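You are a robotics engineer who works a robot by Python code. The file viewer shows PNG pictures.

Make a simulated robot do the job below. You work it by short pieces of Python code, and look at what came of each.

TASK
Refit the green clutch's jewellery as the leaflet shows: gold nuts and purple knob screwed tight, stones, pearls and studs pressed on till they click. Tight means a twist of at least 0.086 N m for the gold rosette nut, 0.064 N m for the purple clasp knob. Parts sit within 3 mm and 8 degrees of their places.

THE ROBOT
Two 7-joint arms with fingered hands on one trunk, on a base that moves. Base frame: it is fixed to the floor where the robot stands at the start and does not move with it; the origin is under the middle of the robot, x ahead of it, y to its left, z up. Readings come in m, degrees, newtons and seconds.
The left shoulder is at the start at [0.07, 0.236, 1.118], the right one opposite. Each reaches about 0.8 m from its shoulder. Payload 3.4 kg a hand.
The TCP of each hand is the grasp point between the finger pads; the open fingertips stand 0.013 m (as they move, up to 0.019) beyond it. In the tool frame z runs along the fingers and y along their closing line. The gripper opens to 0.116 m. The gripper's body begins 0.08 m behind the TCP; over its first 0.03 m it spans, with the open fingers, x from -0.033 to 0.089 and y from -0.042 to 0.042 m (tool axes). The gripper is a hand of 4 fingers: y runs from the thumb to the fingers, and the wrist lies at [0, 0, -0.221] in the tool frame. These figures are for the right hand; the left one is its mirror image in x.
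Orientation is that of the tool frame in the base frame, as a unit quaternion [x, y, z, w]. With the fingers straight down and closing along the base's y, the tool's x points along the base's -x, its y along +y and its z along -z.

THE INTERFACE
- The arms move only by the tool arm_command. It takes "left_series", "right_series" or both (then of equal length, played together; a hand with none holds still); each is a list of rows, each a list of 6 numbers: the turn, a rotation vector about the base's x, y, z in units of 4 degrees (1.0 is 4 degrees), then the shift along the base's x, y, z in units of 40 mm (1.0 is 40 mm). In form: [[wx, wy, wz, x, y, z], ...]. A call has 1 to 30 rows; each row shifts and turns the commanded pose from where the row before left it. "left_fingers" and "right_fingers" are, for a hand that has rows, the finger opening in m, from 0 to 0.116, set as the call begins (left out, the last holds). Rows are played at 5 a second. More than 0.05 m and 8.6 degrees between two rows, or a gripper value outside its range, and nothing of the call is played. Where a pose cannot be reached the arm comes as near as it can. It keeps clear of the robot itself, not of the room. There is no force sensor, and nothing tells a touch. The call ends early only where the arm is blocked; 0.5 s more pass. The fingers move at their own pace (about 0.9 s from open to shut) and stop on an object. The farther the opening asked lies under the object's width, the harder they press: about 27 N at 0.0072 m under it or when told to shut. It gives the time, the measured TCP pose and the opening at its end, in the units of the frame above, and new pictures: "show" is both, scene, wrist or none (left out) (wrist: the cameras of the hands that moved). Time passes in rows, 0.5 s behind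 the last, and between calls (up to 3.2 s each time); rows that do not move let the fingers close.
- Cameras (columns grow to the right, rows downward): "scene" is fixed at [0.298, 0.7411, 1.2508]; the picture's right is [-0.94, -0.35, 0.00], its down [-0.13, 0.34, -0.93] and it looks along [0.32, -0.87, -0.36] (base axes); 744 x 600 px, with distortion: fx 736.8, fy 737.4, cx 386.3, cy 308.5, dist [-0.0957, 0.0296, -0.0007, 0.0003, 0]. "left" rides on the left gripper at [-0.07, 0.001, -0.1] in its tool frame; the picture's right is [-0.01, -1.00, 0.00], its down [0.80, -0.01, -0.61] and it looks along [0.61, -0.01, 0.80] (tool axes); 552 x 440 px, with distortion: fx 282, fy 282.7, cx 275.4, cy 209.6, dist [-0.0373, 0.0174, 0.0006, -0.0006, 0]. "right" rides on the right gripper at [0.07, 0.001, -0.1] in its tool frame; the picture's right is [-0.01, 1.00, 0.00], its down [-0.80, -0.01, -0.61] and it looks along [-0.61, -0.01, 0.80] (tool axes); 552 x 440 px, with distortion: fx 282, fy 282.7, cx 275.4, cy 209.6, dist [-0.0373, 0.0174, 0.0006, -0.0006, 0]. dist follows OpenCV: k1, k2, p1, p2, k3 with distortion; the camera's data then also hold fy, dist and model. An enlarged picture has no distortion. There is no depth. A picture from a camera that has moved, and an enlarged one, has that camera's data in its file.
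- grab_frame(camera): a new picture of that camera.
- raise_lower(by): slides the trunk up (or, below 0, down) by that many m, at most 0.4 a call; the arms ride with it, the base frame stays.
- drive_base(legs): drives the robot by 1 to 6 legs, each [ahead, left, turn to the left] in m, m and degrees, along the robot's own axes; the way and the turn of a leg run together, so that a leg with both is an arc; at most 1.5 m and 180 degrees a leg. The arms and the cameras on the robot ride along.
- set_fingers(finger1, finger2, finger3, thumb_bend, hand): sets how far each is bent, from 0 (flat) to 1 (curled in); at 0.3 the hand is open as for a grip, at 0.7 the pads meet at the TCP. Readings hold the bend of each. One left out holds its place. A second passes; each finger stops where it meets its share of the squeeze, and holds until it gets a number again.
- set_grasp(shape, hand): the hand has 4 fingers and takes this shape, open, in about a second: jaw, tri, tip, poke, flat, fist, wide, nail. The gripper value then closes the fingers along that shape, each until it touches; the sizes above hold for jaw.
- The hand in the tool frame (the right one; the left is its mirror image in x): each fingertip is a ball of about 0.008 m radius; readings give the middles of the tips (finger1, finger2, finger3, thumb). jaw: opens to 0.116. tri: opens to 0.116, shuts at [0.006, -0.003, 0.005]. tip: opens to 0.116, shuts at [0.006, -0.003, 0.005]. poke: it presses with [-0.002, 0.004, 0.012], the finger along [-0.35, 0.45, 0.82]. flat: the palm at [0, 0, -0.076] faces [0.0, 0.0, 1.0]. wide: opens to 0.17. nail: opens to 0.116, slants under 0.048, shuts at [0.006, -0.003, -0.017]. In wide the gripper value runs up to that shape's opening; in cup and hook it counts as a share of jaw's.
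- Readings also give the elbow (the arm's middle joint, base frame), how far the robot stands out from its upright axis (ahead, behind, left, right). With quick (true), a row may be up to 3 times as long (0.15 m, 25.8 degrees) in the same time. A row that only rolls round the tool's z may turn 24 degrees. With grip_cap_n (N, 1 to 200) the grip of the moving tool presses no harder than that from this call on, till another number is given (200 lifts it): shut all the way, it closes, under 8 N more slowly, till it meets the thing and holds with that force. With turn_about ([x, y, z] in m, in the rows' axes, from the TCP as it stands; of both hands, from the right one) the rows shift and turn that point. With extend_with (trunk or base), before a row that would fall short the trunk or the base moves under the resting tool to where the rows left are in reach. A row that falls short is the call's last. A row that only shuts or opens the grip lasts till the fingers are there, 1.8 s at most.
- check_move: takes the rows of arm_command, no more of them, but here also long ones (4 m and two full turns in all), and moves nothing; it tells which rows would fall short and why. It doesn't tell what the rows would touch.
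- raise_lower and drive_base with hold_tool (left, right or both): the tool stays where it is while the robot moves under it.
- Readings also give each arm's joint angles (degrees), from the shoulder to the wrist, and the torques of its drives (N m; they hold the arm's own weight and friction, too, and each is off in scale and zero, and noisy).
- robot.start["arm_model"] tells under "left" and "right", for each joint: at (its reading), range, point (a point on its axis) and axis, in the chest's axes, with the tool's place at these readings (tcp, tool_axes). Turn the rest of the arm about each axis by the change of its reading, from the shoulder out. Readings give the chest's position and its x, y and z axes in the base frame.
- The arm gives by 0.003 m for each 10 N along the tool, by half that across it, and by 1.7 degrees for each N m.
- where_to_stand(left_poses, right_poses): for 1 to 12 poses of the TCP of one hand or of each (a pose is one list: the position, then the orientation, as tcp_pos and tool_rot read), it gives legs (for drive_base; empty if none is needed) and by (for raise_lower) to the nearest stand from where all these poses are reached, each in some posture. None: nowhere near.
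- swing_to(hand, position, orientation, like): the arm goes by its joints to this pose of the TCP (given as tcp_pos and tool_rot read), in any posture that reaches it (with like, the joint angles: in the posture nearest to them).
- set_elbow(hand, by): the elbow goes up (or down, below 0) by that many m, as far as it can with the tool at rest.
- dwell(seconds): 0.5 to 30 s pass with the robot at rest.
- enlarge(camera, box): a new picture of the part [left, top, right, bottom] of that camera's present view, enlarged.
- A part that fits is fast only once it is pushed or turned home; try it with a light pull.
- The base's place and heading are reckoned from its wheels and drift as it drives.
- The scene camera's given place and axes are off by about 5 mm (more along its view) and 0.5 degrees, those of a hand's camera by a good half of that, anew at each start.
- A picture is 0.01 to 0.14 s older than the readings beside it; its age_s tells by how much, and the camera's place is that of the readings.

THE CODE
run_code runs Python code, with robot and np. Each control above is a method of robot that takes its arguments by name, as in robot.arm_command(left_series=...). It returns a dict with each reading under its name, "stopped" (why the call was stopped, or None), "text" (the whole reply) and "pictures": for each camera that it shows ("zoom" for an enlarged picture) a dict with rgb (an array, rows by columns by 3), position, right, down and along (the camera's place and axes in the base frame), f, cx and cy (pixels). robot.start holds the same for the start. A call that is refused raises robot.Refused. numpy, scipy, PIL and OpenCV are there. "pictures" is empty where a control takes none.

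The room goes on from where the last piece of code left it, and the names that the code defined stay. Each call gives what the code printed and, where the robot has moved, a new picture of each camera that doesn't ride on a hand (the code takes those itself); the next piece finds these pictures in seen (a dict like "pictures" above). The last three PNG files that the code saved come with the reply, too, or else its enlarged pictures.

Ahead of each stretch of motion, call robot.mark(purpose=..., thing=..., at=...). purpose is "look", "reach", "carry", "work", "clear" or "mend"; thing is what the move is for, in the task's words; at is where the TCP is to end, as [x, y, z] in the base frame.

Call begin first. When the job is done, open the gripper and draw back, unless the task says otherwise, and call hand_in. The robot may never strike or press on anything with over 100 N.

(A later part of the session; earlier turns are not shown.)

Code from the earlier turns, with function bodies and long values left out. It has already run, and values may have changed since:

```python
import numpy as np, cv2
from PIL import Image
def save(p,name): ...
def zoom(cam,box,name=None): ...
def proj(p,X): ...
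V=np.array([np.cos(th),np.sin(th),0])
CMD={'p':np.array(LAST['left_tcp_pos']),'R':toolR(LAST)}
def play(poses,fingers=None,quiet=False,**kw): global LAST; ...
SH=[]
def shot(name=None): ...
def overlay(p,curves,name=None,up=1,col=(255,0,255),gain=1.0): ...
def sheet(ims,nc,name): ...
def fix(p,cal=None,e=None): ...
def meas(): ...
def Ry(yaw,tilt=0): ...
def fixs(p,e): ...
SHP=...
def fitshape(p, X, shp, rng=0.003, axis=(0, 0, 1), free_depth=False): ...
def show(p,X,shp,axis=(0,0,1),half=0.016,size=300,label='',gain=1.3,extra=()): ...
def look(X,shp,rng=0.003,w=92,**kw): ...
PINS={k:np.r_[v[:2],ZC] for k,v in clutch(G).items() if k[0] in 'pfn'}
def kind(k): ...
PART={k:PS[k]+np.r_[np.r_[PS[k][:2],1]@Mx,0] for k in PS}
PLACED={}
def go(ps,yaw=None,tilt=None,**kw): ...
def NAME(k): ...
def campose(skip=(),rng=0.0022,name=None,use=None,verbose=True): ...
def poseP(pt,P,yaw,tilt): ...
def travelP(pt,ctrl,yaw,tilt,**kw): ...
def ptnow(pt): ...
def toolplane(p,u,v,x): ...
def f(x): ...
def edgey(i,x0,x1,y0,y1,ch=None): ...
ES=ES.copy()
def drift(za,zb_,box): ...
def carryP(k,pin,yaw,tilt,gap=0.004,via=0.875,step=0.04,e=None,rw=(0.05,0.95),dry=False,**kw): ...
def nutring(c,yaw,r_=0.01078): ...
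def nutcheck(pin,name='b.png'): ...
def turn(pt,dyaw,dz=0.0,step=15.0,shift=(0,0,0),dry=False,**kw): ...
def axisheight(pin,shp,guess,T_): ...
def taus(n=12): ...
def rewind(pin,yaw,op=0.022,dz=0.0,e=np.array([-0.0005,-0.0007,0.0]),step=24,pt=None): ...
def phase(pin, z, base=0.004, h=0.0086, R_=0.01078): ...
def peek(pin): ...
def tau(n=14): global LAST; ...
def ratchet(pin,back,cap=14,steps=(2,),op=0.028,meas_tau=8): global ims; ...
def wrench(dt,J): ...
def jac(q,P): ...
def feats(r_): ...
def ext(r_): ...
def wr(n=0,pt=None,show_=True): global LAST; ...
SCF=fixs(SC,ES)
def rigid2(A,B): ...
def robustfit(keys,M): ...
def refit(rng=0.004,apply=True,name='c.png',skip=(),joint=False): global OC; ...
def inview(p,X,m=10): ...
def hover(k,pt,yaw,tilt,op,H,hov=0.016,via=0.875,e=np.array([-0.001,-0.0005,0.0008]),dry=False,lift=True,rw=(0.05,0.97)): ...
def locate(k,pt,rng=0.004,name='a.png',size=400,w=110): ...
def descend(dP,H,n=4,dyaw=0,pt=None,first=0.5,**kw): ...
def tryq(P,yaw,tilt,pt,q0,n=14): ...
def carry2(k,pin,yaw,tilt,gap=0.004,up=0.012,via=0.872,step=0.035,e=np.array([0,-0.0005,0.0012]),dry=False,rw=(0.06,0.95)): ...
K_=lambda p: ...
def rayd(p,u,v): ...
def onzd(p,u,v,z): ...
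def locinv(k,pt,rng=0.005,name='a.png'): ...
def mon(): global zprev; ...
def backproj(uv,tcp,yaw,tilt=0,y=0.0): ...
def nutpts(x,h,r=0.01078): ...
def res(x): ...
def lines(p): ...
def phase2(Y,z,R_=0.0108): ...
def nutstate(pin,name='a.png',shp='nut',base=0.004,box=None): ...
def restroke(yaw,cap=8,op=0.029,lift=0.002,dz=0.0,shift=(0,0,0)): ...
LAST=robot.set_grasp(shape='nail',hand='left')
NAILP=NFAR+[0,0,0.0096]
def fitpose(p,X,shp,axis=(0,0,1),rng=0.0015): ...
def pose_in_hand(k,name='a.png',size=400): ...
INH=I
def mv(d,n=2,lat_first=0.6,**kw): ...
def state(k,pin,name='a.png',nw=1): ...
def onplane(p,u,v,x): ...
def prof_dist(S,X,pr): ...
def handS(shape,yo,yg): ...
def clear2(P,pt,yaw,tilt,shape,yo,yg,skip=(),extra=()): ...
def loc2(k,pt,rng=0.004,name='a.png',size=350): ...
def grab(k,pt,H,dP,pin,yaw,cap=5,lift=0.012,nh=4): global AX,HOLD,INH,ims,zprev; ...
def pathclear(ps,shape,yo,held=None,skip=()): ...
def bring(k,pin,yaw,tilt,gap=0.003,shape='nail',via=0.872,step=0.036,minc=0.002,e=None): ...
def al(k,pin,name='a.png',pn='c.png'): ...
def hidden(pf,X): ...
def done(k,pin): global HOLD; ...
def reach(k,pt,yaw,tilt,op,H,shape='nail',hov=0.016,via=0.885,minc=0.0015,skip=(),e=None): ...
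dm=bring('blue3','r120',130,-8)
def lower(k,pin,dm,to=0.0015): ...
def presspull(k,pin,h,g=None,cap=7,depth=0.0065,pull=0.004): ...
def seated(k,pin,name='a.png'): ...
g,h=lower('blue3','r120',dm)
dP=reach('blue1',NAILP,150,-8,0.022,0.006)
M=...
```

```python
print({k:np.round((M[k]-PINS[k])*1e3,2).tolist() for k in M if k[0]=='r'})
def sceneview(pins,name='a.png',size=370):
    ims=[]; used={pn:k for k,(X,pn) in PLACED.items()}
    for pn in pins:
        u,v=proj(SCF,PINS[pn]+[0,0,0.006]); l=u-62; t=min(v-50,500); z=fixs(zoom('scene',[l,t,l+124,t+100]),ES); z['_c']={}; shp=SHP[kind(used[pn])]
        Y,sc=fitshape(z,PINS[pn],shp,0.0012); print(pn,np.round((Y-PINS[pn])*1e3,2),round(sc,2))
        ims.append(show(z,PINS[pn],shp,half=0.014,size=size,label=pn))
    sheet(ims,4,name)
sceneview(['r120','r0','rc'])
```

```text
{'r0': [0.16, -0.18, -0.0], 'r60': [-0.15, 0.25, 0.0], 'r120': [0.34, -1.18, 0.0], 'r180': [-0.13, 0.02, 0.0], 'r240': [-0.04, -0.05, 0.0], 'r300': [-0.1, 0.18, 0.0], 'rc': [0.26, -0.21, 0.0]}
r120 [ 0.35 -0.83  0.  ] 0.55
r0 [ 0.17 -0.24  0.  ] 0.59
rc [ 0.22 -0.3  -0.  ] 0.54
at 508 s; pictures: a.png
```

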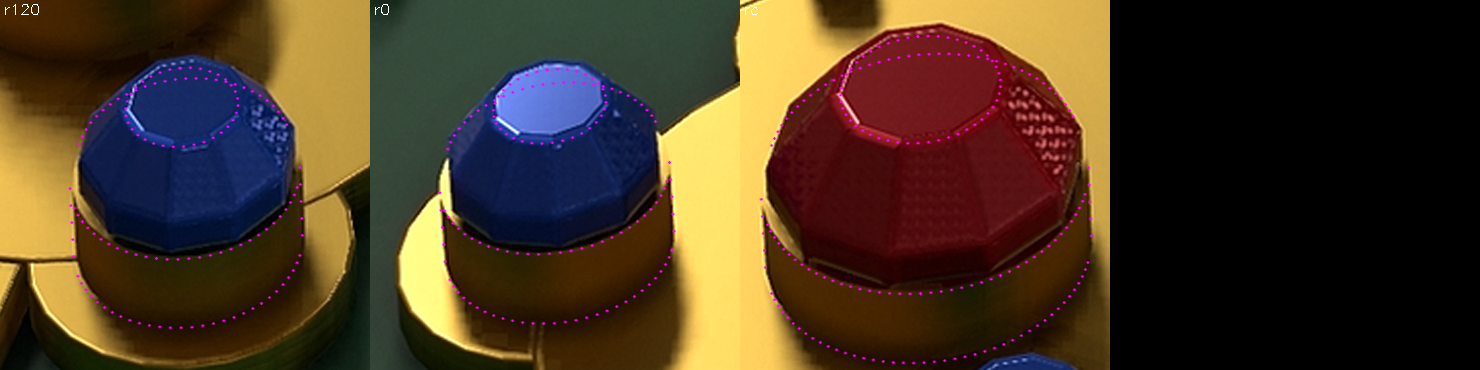

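```python
from scipy.ndimage import map_coordinates
def collar(pn,r_=0.008,h=0.006,z=None,ret=False):
    if z is None:
        u,v=proj(SCF,PINS[pn]+[0,0,0.006]); l=u-62; t=min(v-50,500); z=fixs(zoom('scene',[l,t,l+124,t+100]),ES)
    a0=np.arctan2(*(z['position']-PINS[pn])[1::-1]); A=a0+np.radians(np.linspace(-70,70,281)); Z=np.arange(0.010,-0.003,-0.00004)
    P=PINS[pn]+np.stack(np.broadcast_arrays(r_*np.cos(A)[None],r_*np.sin(A)[None],Z[:,None]),-1); uv=proj(z,P.reshape(-1,3))
    im=np.stack([map_coordinates(z['rgb'][:,:,c].astype(float),[uv[:,1],uv[:,0]],order=1).reshape(P.shape[:2]) for c in range(3)],-1)
    im=(255*(np.clip(im/255,0,1))**0.6).astype('uint8').copy()
    for hh in (0,h):
        j=int(round((0.010-hh)/0.00004)); im[j,::8]=(255,0,255); im[j,:12]=(255,0,255); im[j,-12:]=(255,0,255)
    cv2.putText(im,pn,(3,14),0,0.5,(255,255,255),1); return im
Image.fromarray(np.hstack([collar('r120'),collar('r0'),collar('rc',0.0115)])).resize((1265,488)).save('a.png')
```

```text
at 508 s; pictures: a.png
```

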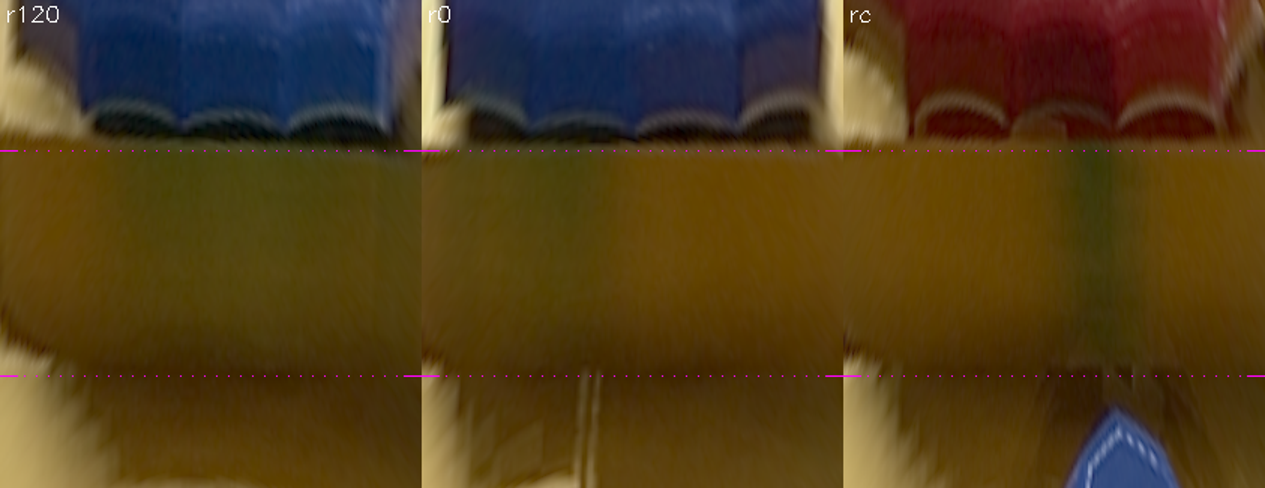

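```python
r=descend(dP,0.0063,n=3,pt=NAILP)
dP,sc,Y2=loc2('blue1',NAILP,rng=0.003)
ok=sc>0.35 and np.linalg.norm(dP[:2])<0.003 and grab('blue1',NAILP,0.006,dP,'r240',250)
```

```text
t 508.6 tcp [0.6619, -0.2783, 0.7907] err mm [-0.1  0.8  2.5] rot err [-0.04  0.19  0.52] yaw 150.5 open 0.0213 stop None
   q [85.5, 30.9, -102.4, 81.3, -86.5, 81.0, 128.5] tau [10.78, -0.59, 5.45, -1.03, 0.06, 0.15, 0.07] elb z 1.091 chest z 1.1183
blue1 moved [0.5 1.1 0. ] sc 0.67 pinch-part [ 2.  -0.   6.2] in tool [ 0.9 -1.  -6.4] (reading dz -0.7 size dz -0.0 )
tips [[19.0, 10.1, -16.8], [18.8, -10.0, -17.0]]
blue1 moved [ 0.6 -0.8  0. ] sc 0.54 pinch-part [-0.8  0.4  6.8] in tool [-1.8  0.1 -6.6] (reading dz -1.7 size dz 1.1 )
   t 510.2 drift None [  6.1 -19.1  10.1 -16.8 -10.  -17.   -5.8 -19.9]
   t 511.1 drift (np.float64(-0.19), np.float64(-1.34), 0.84) [  6.1 -19.1  10.1 -16.8 -10.  -17.   -5.8 -19.9]
blue1 in tool [20.99  0.34  0.09] axis in tool (deg x,y) [-6.1  0.7] world lean [ 1.3 -1.5] score 0.6 upright score 0.57
slip [0.45 0.   1.09]
at 511 s; pictures: scene, b.png, a.png
```

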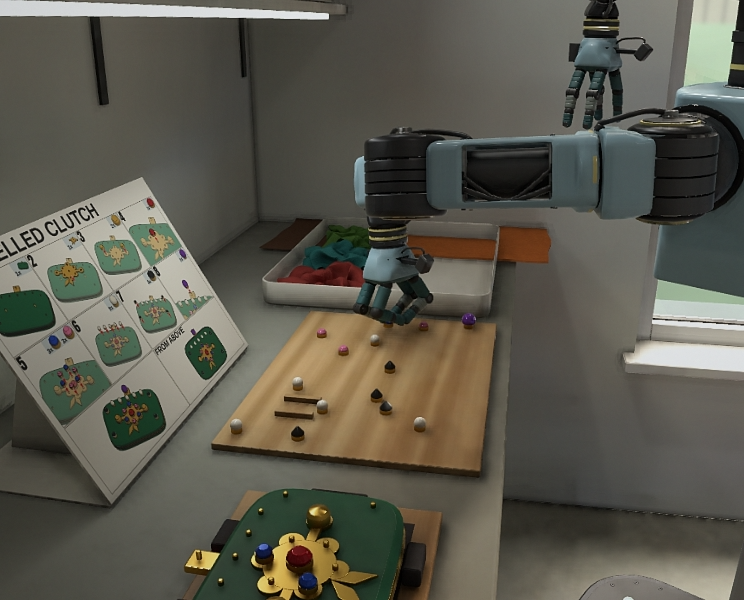

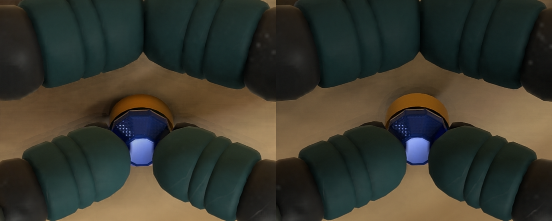

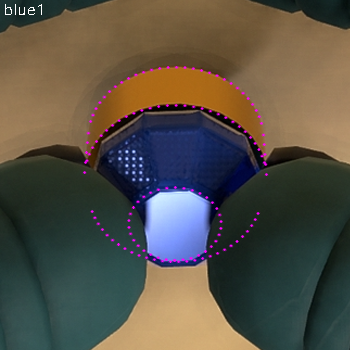

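```python
INH=INH-0.5*np.array([0.00045,0,0.0009])
dm=bring('blue1','r240',250,-8,step=0.034)
```

```text
rows 22 clear (0.0108, 'clutch', 22)
t 516.0 tcp [0.5162, 0.2555, 0.8473] err mm [0.1 1.6 2.2] rot err [-0.19  0.28  0.14] yaw -109.8 open 0.0 stop None
   q [96.9, 125.2, -100.8, 97.0, -87.5, 89.5, 150.2] tau [-1.32, -1.26, 5.83, 0.52, 0.05, 0.12, 0.04] elb z 1.0961 chest z 1.1155
[[19.0, 10.1, -16.8], [18.8, -10.0, -17.0]]
cam corr mm [-0.51 -1.39 -1.41] mrad [-0.2  0.4  0.8] pins {'p2': 0.06, 'fR': 0.13, 'nR': 0.24, 'r60': 0.08}
in hand change [ 0.31  0.07 -0.05] sc 0.45 | part - pin top [-0.77 -0.26  3.24] free [-0.81 -0.43  3.52]
at 516 s; pictures: scene, c.png, a.png
```

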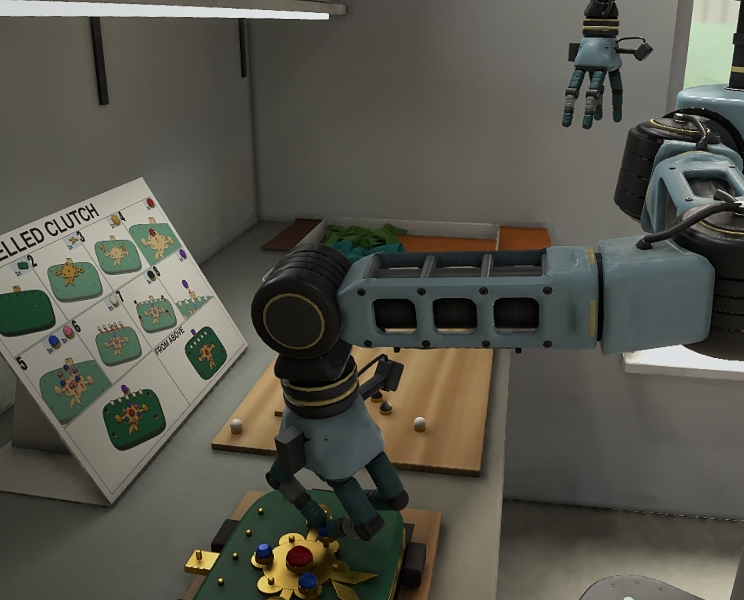

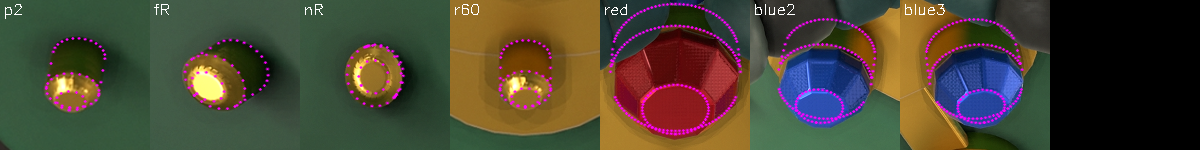

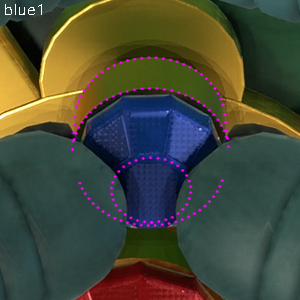

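```python
g,h=lower('blue1','r240',dm)
if np.linalg.norm(g[:2])<0.0012 and h<0.0032: gap=presspull('blue1','r240',h,g)
```

```text
n 3 part-seat mm [-0.45 -0.36  3.03] lean [0.9 0.2] sc 0.53 | on axis gap 2.22 lat 0.29 | in hand change [-0.94  0.08 -1.49] | hand says [-0.28  0.35  1.42]
   tips [[19.0, 10.1, -16.8], [18.8, -10.0, -17.0]]
   force on world N [ 0.4  0.  -2.3] twist -0.059 +- 0.04
pressed:
n 3 part-seat mm [ 0.58  1.23 -2.22] lean [0.  0.9] sc 0.47 | on axis gap -0.19 lat -0.15 | in hand change [ 1.31  0.14 -0.71] | hand says [-0.02 -0.03 -2.75]
   tips [[19.1, 11.6, -18.4], [19.1, -9.8, -18.0]]
   force on world N [-0.6 -0.3 -9.2] twist 0.054 +- 0.04
pulled:
n 3 gap -0.02 lat -0.21 sc 0.48 hand is up 3.4 tips [ 7.8 -5.6]
at 519 s; pictures: scene, b.png, a.png
```

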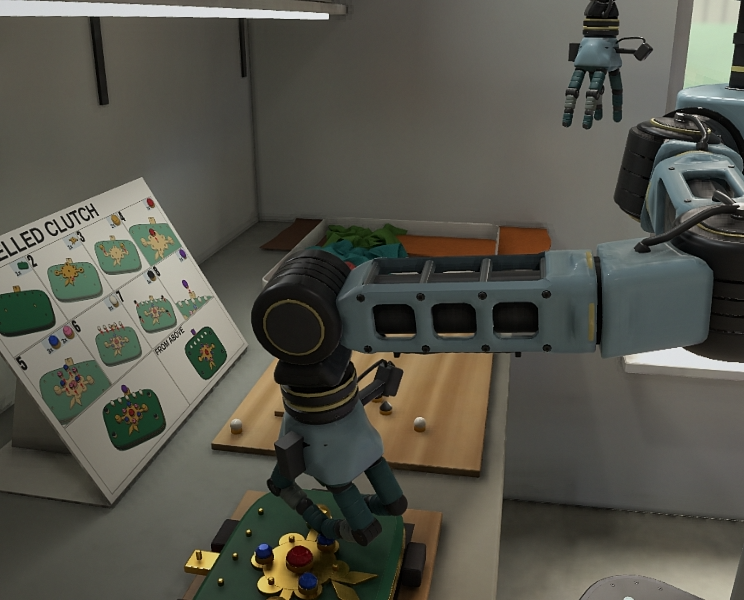

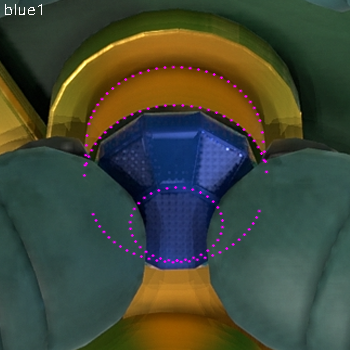

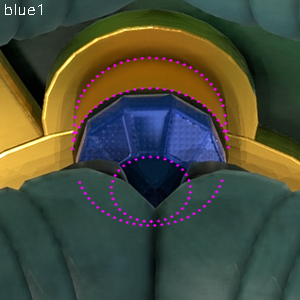

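```python
done('blue1','r240')
dP=reach('pink1',NAILP,150,-8,0.022,0.006)
if dP is not None:
    M=refit(joint=True); Image.fromarray(np.hstack([collar(p) for p in ('r120','r0','r240')])).save('b.png')
```

```text
rows 16 clear (0.0059, 'nutA', 1)
t 523.6 tcp [0.7515, -0.224, 0.8084] err mm [0.7 0.3 4.5] rot err [-0.11 -0.03  0.4 ] yaw 150.4 open 0.0212 stop None
   q [86.3, 29.7, -101.5, 60.0, -83.5, 84.3, 108.3] tau [12.75, 0.3, 4.49, -0.75, 0.04, 0.35, 0.03] elb z 1.0927 chest z 1.1174
pink1 moved [1.7 0.5 0. ] sc 0.52 pinch-part [ 0.1  0.  23.4] in tool [ -3.2  -0.  -23.2] (reading dz -0.3 size dz 0.9 )
all shift mm [-0.01 -0.03] turn 0.01 {'p1': 0.24, 'p2': 0.17, 'p3': 0.08, 'p4': 0.02, 'p5': 0.07, 'fR': 0.16, 'nR': 0.18, 'rc': 0.32, 'r0': 0.22, 'r60': 0.32, 'r180': 0.13, 'r240': 0.36, 'r300': 0.23}
at 524 s; pictures: scene, a.png, c.png, b.png
```

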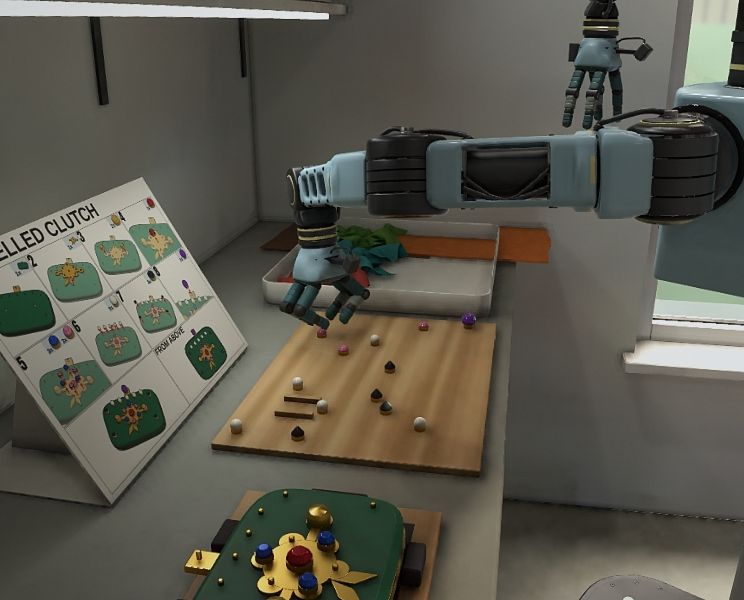

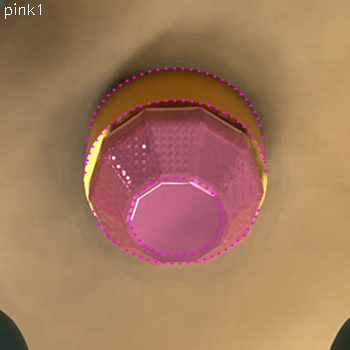

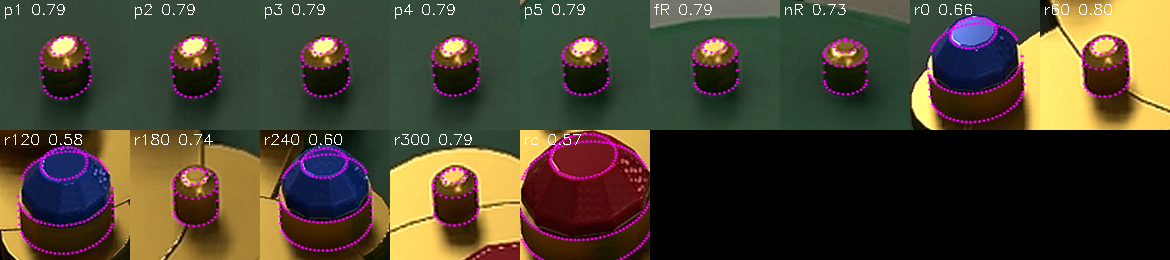

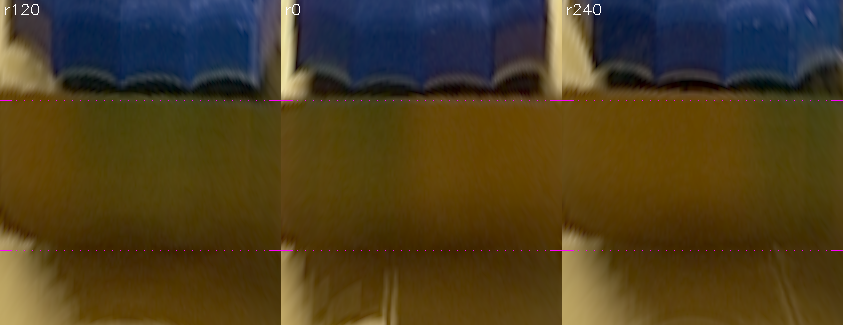

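```python
def take(k,pin,yaw,pt=None,H=0.0058,Hd=0.0063):
    global dP
    pt=NAILP if pt is None else pt
    r=descend(dP,Hd,n=3,pt=pt,quiet=True)
    if r is None: return False
    dP,sc,Y2=loc2(k,pt,rng=0.003)
    return bool(sc>0.35 and np.linalg.norm(dP[:2])<0.003 and grab(k,pt,H,dP,pin,yaw))
ok=take('pink1','r180',190); print(ok)
```

```text
pink1 moved [ 0.1 -0.1  0. ] sc 0.47 pinch-part [-1.2 -0.1  4.8] in tool [-1.7  0.7 -4.6] (reading dz 1.2 size dz -0.0 )
tips [[19.0, 11.3, -16.7], [19.0, -10.2, -16.6]]
pink1 moved [-1.9 -1.1  0. ] sc 0.44 pinch-part [ 0.3 -0.2  6.1] in tool [-0.5 -0.  -6.1] (reading dz 0.1 size dz 0.7 )
   t 526.2 drift None [  6.9 -18.4  11.3 -16.7 -10.2 -16.6  -6.1 -17.5]
   t 527.2 drift (np.float64(-0.85), np.float64(-1.56), 0.51) [  6.9 -18.4  11.3 -16.7  -9.8 -15.7  -6.1 -17.5]
pink1 in tool [18.6   0.45 -1.06] axis in tool (deg x,y) [-7.9 -0.7] world lean [0.4 0.6] score 0.56 upright score 0.54
slip [-0.57  0.03  0.41]
True
at 527 s; pictures: scene, b.png, a.png
```

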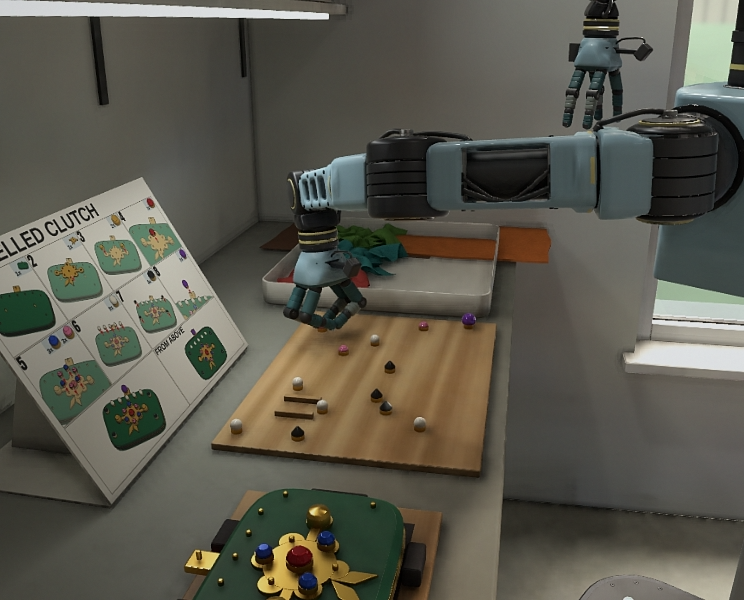

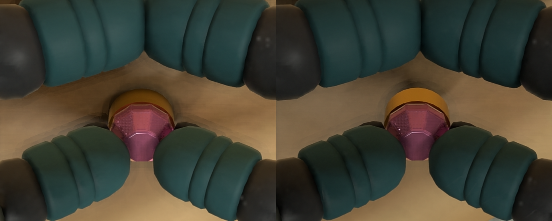

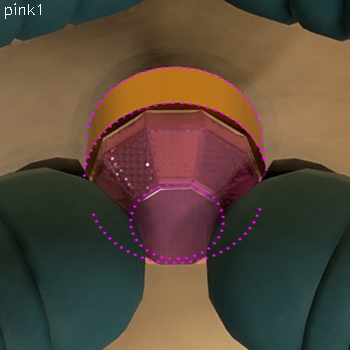

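```python
dm=bring('pink1','r180',190,-8)
```

```text
rows 21 clear (0.0085, 'blue1', 21)
t 532.5 tcp [0.4856, 0.2955, 0.8466] err mm [0.2 1.2 2.5] rot err [-0.01  0.41  0.24] yaw -169.8 open 0.0 stop None
   q [97.9, 126.5, -101.5, 94.8, -95.6, 93.5, 87.3] tau [-1.51, -2.2, 5.73, -0.04, 0.06, 0.27, 0.1] elb z 1.0936 chest z 1.1191
[[18.8, 10.2, -17.0], [18.5, -10.0, -16.6]]
cam corr mm [-0.33 -2.1  -0.74] mrad [-0.1  0.3  0. ] pins {'p2': 0.12, 'p3': 0.04, 'p4': 0.07, 'r60': 0.2, 'blue2': 0.73}
in hand change [ 0.35 -0.18 -0.05] sc 0.55 | part - pin top [-1.01  0.06  3.52] free [-1.05  0.04  3.6 ]
at 532 s; pictures: scene, c.png, a.png
```

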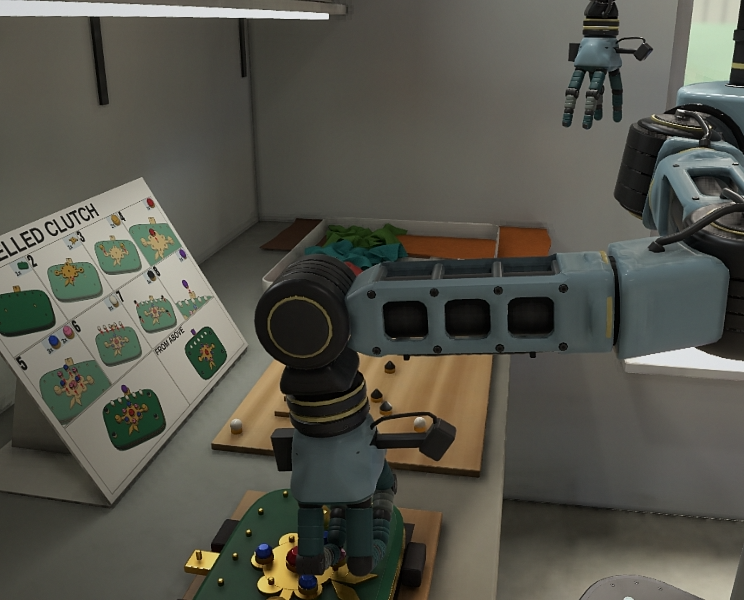

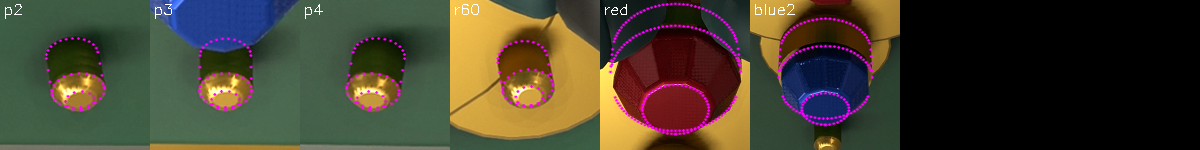

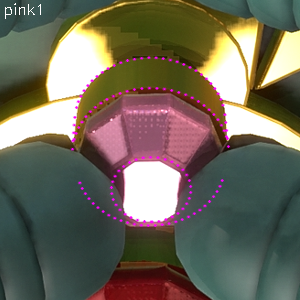

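```python
def fit(k,pin,**kw):
    g,h=lower(k,pin,dm)
    if np.linalg.norm(g[:2])<0.0013 and h<0.0032: return presspull(k,pin,min(h,0.002),g,**kw)
    print('NOT PRESSED')
gap=fit('pink1','r180')
```

```text
n 3 part-seat mm [ 0.09  0.31 -0.46] lean [ 4.8 -0.5] sc 0.63 | on axis gap 0.67 lat 0.19 | in hand change [ 1.41 -0.34  1.86] | hand says [-0.96 -0.23  1.58]
   tips [[18.8, 10.2, -17.0], [18.5, -10.0, -16.6]]
   force on world N [ 0.5  0.2 -2.2] twist -0.098 +- 0.04
pressed:
n 3 part-seat mm [ 0.71  0.12 -1.54] lean [3.7 1.7] sc 0.58 | on axis gap -0.05 lat -0.02 | in hand change [ 1.26 -0.68 -0.26] | hand says [-0.43 -0.78 -1.63]
   tips [[18.4, 9.7, -17.7], [19.5, -10.7, -17.8]]
   force on world N [-1.3 -1.6 -8.3] twist 0.05 +- 0.04
pulled:
n 1 gap 0.04 lat -0.36 sc 0.52 hand is up 4.9 tips [ 5.2 -5.8]
at 536 s; pictures: scene, b.png, a.png
```

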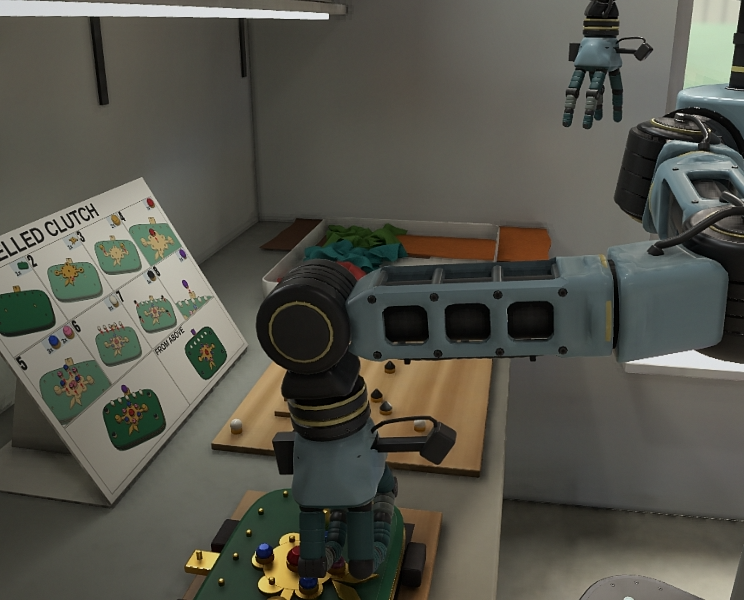

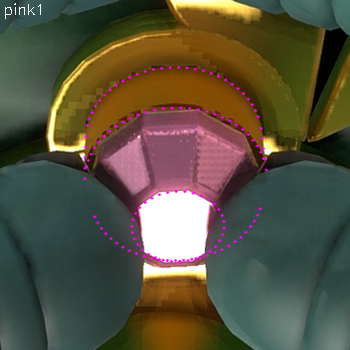

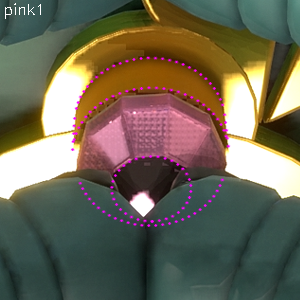

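```python
done('pink1','r180')
dP=reach('pink2',NAILP,100,-8,0.022,0.006)
if dP is not None:
    M=refit(joint=True,apply=False); Image.fromarray(np.hstack([collar(p) for p in ('r120','r180','r240')])).save('b.png')
```

```text
rows 15 clear (0.002, 'blue1', 1)
t 539.9 tcp [0.7035, -0.1652, 0.8078] err mm [-1.8 -1.2  3.9] rot err [0.04 0.19 0.18] yaw 100.2 open 0.0213 stop None
   q [88.2, 47.2, -103.4, 89.0, -93.6, 82.8, 71.0] tau [9.99, 0.23, 5.22, -0.38, -0.03, 0.13, 0.08] elb z 1.106 chest z 1.1183
pink2 moved [ 1.1 -2.2  0. ] sc 0.59 pinch-part [-1.8  1.  21.3] in tool [ -4.3   1.7 -20.9] (reading dz 2.6 size dz -0.3 )
all shift mm [-0.29 -0.24] turn 0.19 {'p1': 0.21, 'p2': 0.15, 'p3': 0.06, 'p4': 0.02, 'p5': 0.1, 'fR': 0.16, 'nR': 0.19, 'rc': 0.36, 'r0': 0.22, 'r60': 0.29, 'r300': 0.17}
at 540 s; pictures: scene, a.png, c.png, b.png
```

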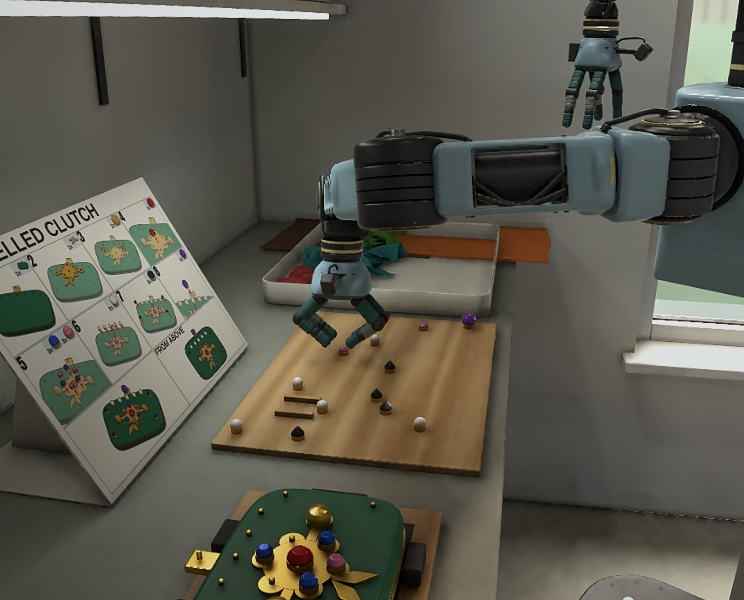

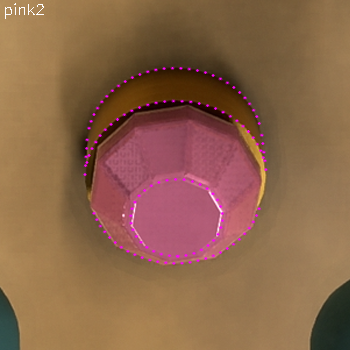

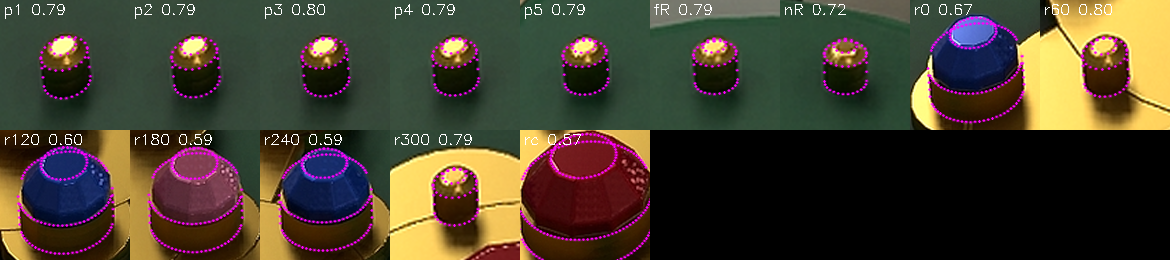

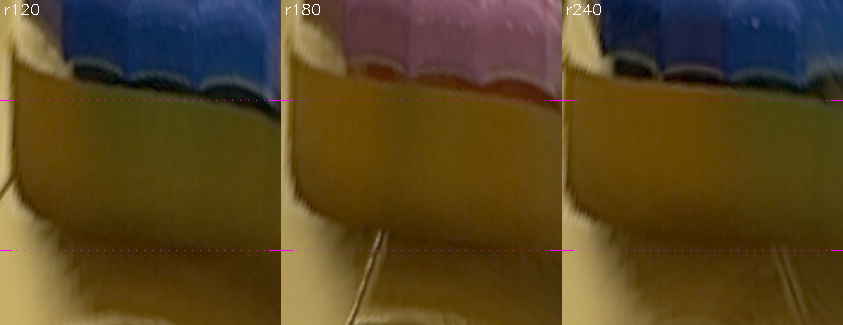

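```python
M=refit(joint=True,name=None,skip=('r120','r180','r240'))
ok=take('pink2','r60',70); print(ok)
if ok and np.hypot(*(AX-Ry(0,-8).T@[0,0,1])[:2])<0.1: dm=bring('pink2','r60',70,-8)
```

```text
all shift mm [-0.29 -0.24] turn 0.2 {'p1': 0.22, 'p2': 0.15, 'p3': 0.07, 'p4': 0.02, 'p5': 0.09, 'fR': 0.17, 'nR': 0.25, 'rc': 0.34, 'r0': 0.21, 'r60': 0.29, 'r300': 0.18}
pink2 moved [ 1.3 -0.2  0. ] sc 0.57 pinch-part [0.3 1.1 6.6] in tool [-2.  -0.5 -6.4] (reading dz -0.0 size dz 1.2 )
tips [[19.1, 10.5, -17.1], [18.3, -11.4, -16.6]]
pink2 moved [1.1 0.3 0. ] sc 0.48 pinch-part [-0.9  0.4  6.7] in tool [-1.4  0.9 -6.6] (reading dz -0.9 size dz -0.2 )
   t 542.5 drift None [  6.8 -18.3  10.5 -17.1 -11.4 -16.6  -6.  -18.7]
   t 543.4 drift (np.float64(-0.14), np.float64(-1.2), 0.531) [  6.8 -18.3  10.5 -17.1 -11.4 -16.6  -6.  -18.7]
pink2 in tool [19.75 -0.28 -1.55] axis in tool (deg x,y) [-9.  -1.3] world lean [1.2 1.3] score 0.54 upright score 0.5
slip [-0.4   0.17 -0.5 ]
True
rows 19 clear (0.0089, 'blue2', 19)
t 548.4 tcp [0.5481, 0.35, 0.8472] err mm [-3.4  0.4  3.4] rot err [0.26 0.19 0.27] yaw 70.2 open 0.0003 stop None
   q [100.9, 120.5, -103.5, 85.7, -102.1, 81.1, -34.9] tau [-0.56, -1.92, 5.68, 0.6, -0.04, 0.09, 0.09] elb z 1.0938 chest z 1.1211
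[[19.1, 10.5, -17.1], [18.3, -11.4, -16.6]]
cam corr mm [-1.28  0.23 -0.55] mrad [1.  0.3 2. ] pins {'p1': 0.06, 'fL': 0.21, 'nL': 0.17, 'r300': 0.15, 'blue1': 0.72}
in hand change [-0.48 -0.12  0.07] sc 0.43 | part - pin top [-2.02 -0.98  3.8 ] free [-2.21 -1.66  2.55]
at 548 s; pictures: scene, b.png, c.png, a.png
```

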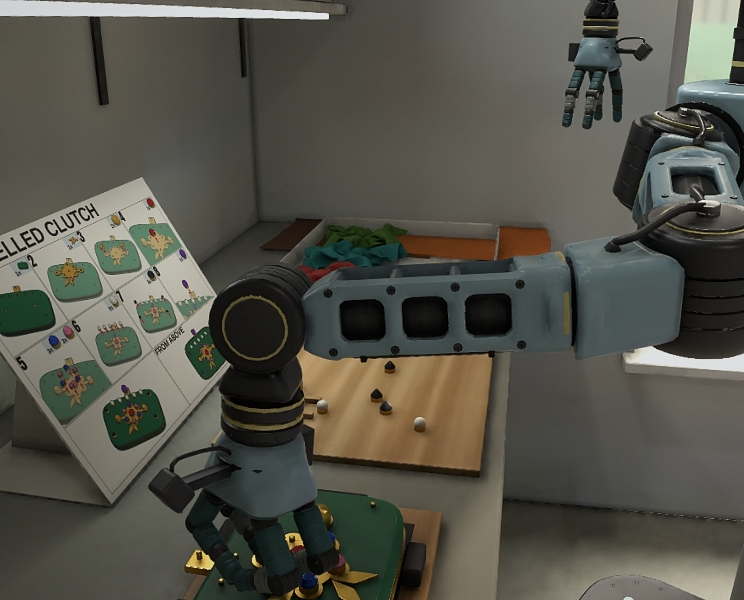

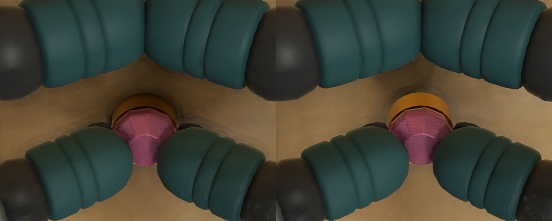

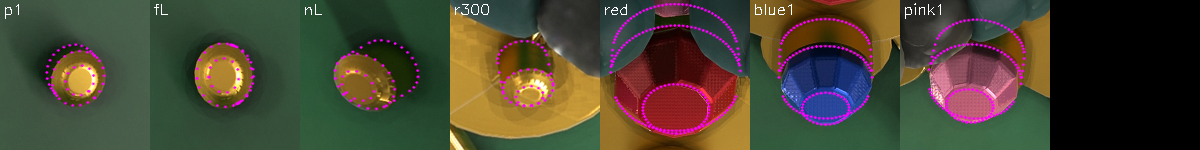

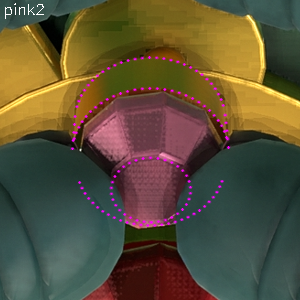

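```python
gap=fit('pink2','r60')
```

```text
n 4 part-seat mm [ 0.04 -0.63  1.74] lean [-0.1  1.3] sc 0.52 | on axis gap 2.51 lat 0.22 | in hand change [-0.04 -0.12  0.45] | hand says [-0.1  -0.69  2.18]
   tips [[19.1, 10.5, -17.1], [18.3, -11.4, -16.6]]
   force on world N [ 0.2  0.3 -1.7] twist 0.027 +- 0.04
pressed:
n 5 part-seat mm [-0.63 -1.02 -1.23] lean [2.  1.5] sc 0.5 | on axis gap 0.08 lat -0.13 | in hand change [ 0.4   0.01 -0.34] | hand says [-0.47 -0.6  -1.51]
   tips [[19.1, 10.5, -17.1], [19.2, -11.1, -18.2]]
   force on world N [-1.9 -3.  -6.2] twist 0.072 +- 0.04
pulled:
n 4 gap 0.22 lat -0.18 sc 0.44 hand is up 3.9 tips [ 6.9 -6.8]
at 552 s; pictures: scene, b.png, a.png
```

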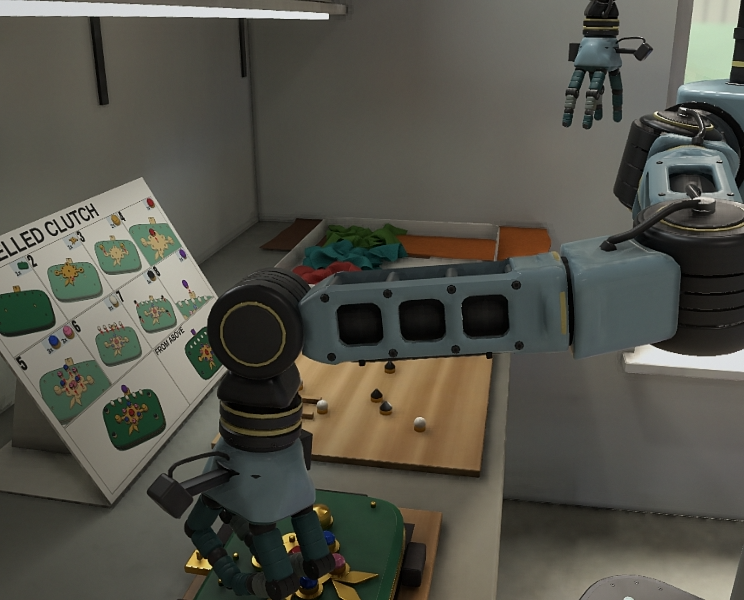

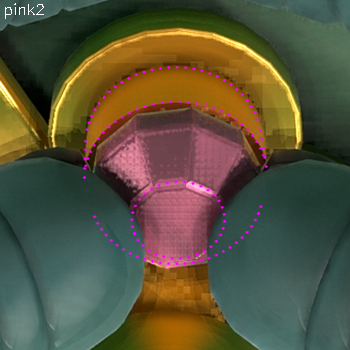

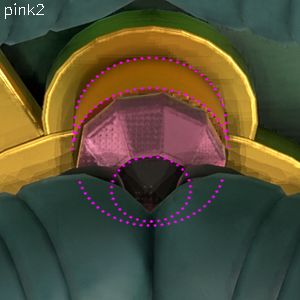

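```python
done('pink2','r60')
def hover(k,pt,yaw,tilt,op,H,hov=0.016,via=0.875,e=np.array([-0.001,-0.0005,0.0008]),dry=False,lift=True,rw=(0.05,0.97),up=0.008):
    X=PART[k]+[0,0,H]; pa=ptnow(pt); p0=pa+[0,0,up]; end=X+[0,0,hov]-e; mid=(p0+end)/2; mid[2]=via-0.012; mid+=V*max(0,0.58-mid@V)
    ctrl=[p0]+([np.r_[p0[:2],max(via+0.025,p0[2])]] if lift else [])+[mid,np.r_[end[:2],via-0.01],end]
    ps=([(CMD['p']+[0,0,up],CMD['R'])] if up else [])+travelP(pt,ctrl,yaw,tilt,k=2,rot_window=rw)
    if dry: return ps
    robot.mark(purpose='reach',thing=NAME(k),at=[float(x) for x in poseP(pt,X,yaw,tilt)[0]])
    return go(ps,yaw,tilt,fingers=op)
dP=reach('pink3',NAILP,-30,-8,0.022,0.006)
if dP is not None:
    M=refit(joint=True,skip=('r120','r180','r240','r60','r0')); Image.fromarray(np.hstack([collar(p) for p in ('r120','r180','r60')])).save('b.png')
```

```text
rows 18 clear (0.0045, 'blue2', 1)
t 556.8 tcp [0.6374, -0.3273, 0.805] err mm [-3.6  0.4  1.1] rot err [-0.32 -0.22  0.36] yaw -29.6 open 0.0217 stop None
   q [88.5, 32.9, -103.9, 99.4, -100.9, 71.1, -32.3] tau [10.64, 0.48, 5.41, -0.18, 0.0, -0.12, 0.05] elb z 1.0997 chest z 1.1159
pink3 moved [1.7 0.1 0. ] sc 0.52 pinch-part [-3.4 -0.6 20.3] in tool [ -0.3  -2.2 -20.5] (reading dz -0.2 size dz -0.3 )
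all shift mm [-0.01 -0.05] turn -0.0 {'p1': 0.22, 'p2': 0.16, 'p3': 0.08, 'p4': 0.05, 'p5': 0.08, 'fR': 0.15, 'nR': 0.22, 'rc': 0.35, 'r300': 0.19}
at 557 s; pictures: scene, a.png, c.png, b.png
```

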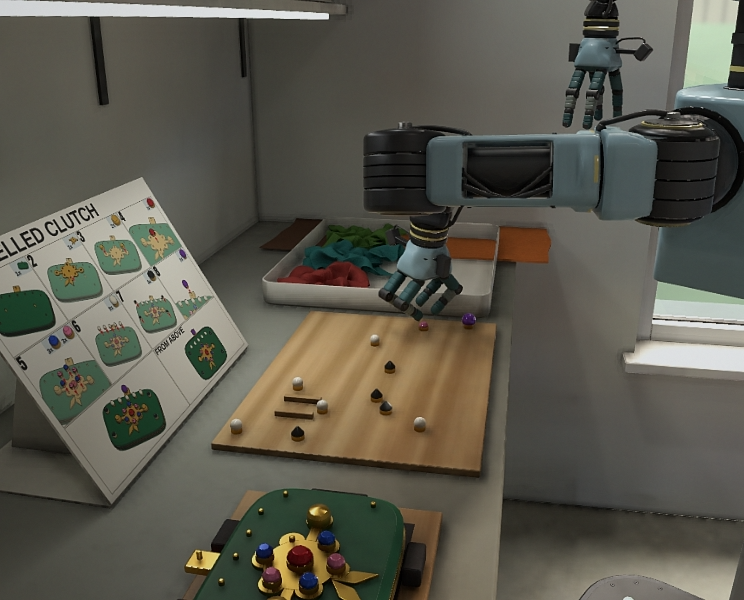

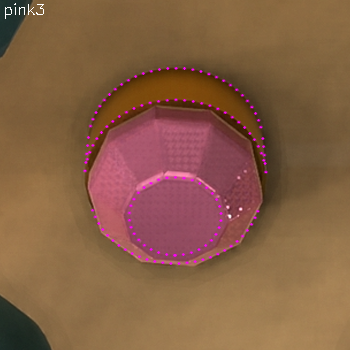

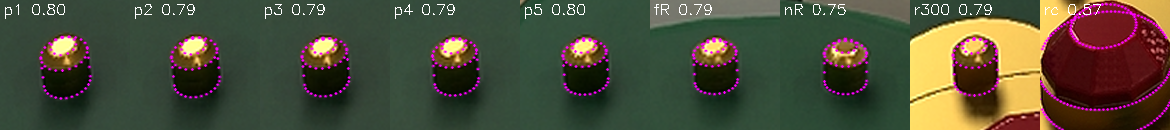

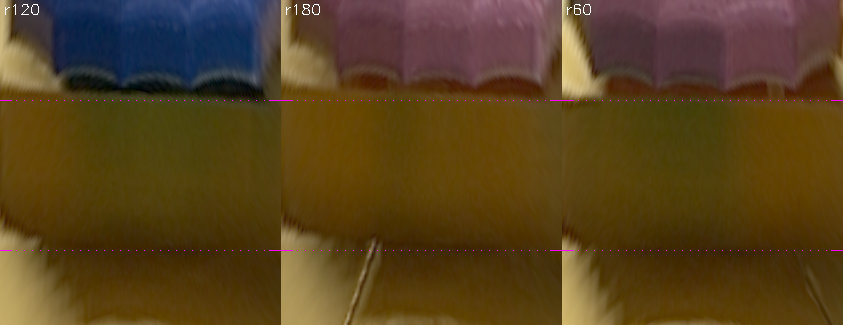

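```python
ok=take('pink3','r300',-50); print(ok)
if ok and np.hypot(*(AX-Ry(0,-8).T@[0,0,1])[:2])<0.1: dm=bring('pink3','r300',-50,-8)
```

```text
pink3 moved [-2.5 -0.5  0. ] sc 0.5 pinch-part [ 0.9 -0.2  6.7] in tool [-1.8  0.2 -6.5] (reading dz -0.5 size dz 0.5 )
tips [[19.1, 11.0, -16.8], [19.5, -10.5, -17.0]]
pink3 moved [0.7 2.1 0. ] sc 0.5 pinch-part [-0.2  0.2  7.3] in tool [-0.7  0.1 -7.3] (reading dz -0.8 size dz 1.0 )
   t 559.3 drift None [  6.9 -18.6  11.  -16.8 -10.5 -17.   -6.3 -19. ]
   t 560.2 drift (np.float64(0.02), np.float64(-0.13), 0.803) [  6.9 -18.6  11.  -16.8 -10.5 -17.   -6.3 -19. ]
pink3 in tool [19.42  0.33 -0.34] axis in tool (deg x,y) [-8. -0.] world lean [-0.1  0.1] score 0.54 upright score 0.52
slip [-0.01  0.01 -0.04]
True
rows 21 clear (0.0108, 'clutch', 21)
t 565.9 tcp [0.566, 0.2628, 0.8466] err mm [-0.  -0.   1.6] rot err [0.21 0.06 0.06] yaw -49.9 open 0.0 stop None
   q [98.2, 121.4, -101.7, 93.5, -87.7, 81.5, -149.9] tau [-0.91, -1.16, 5.78, -0.43, 0.09, 0.06, 0.06] elb z 1.0959 chest z 1.1164
[[19.1, 7.2, -19.5], [19.2, -6.2, -19.0]]
cam corr mm [-0.06 -0.66 -0.56] mrad [-1.7 -0.2  0.9] pins {'p5': 0.37, 'fR': 0.11, 'nR': 0.43, 'blue3': 0.25}
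in hand change [-2.9  -0.91  0.4 ] sc 0.27 | part - pin top [ 0.29 -4.93  2.48] free [-0.06 -4.59  1.67]
at 566 s; pictures: scene, b.png, c.png, a.png
```

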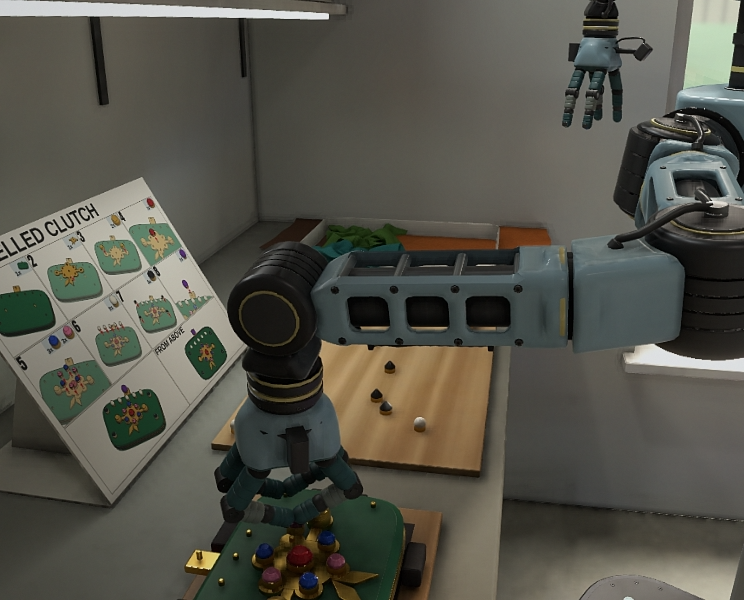

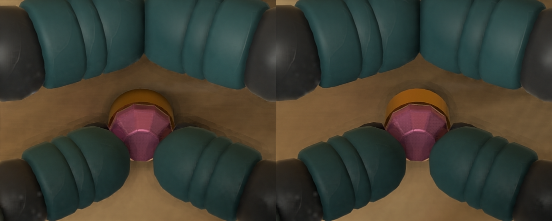

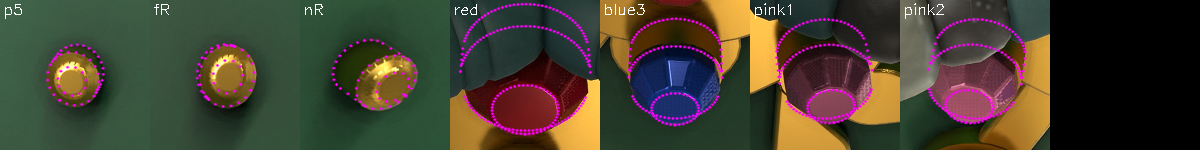

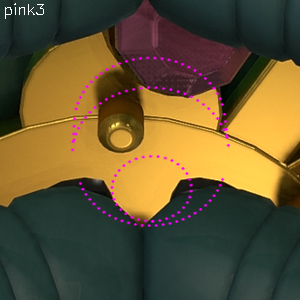

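```python
HOLD=None
save(SH[-1]['full'],'a.png'); z=fix(zoom('left',[226,150,346,246],'b.png')); zs=fixs(zoom('scene',[235,470,359,570]),ES); overlay(zs,[],'c.png',gain=1.6);
```

```text
at 566 s; pictures: a.png, b.png, c.png
```

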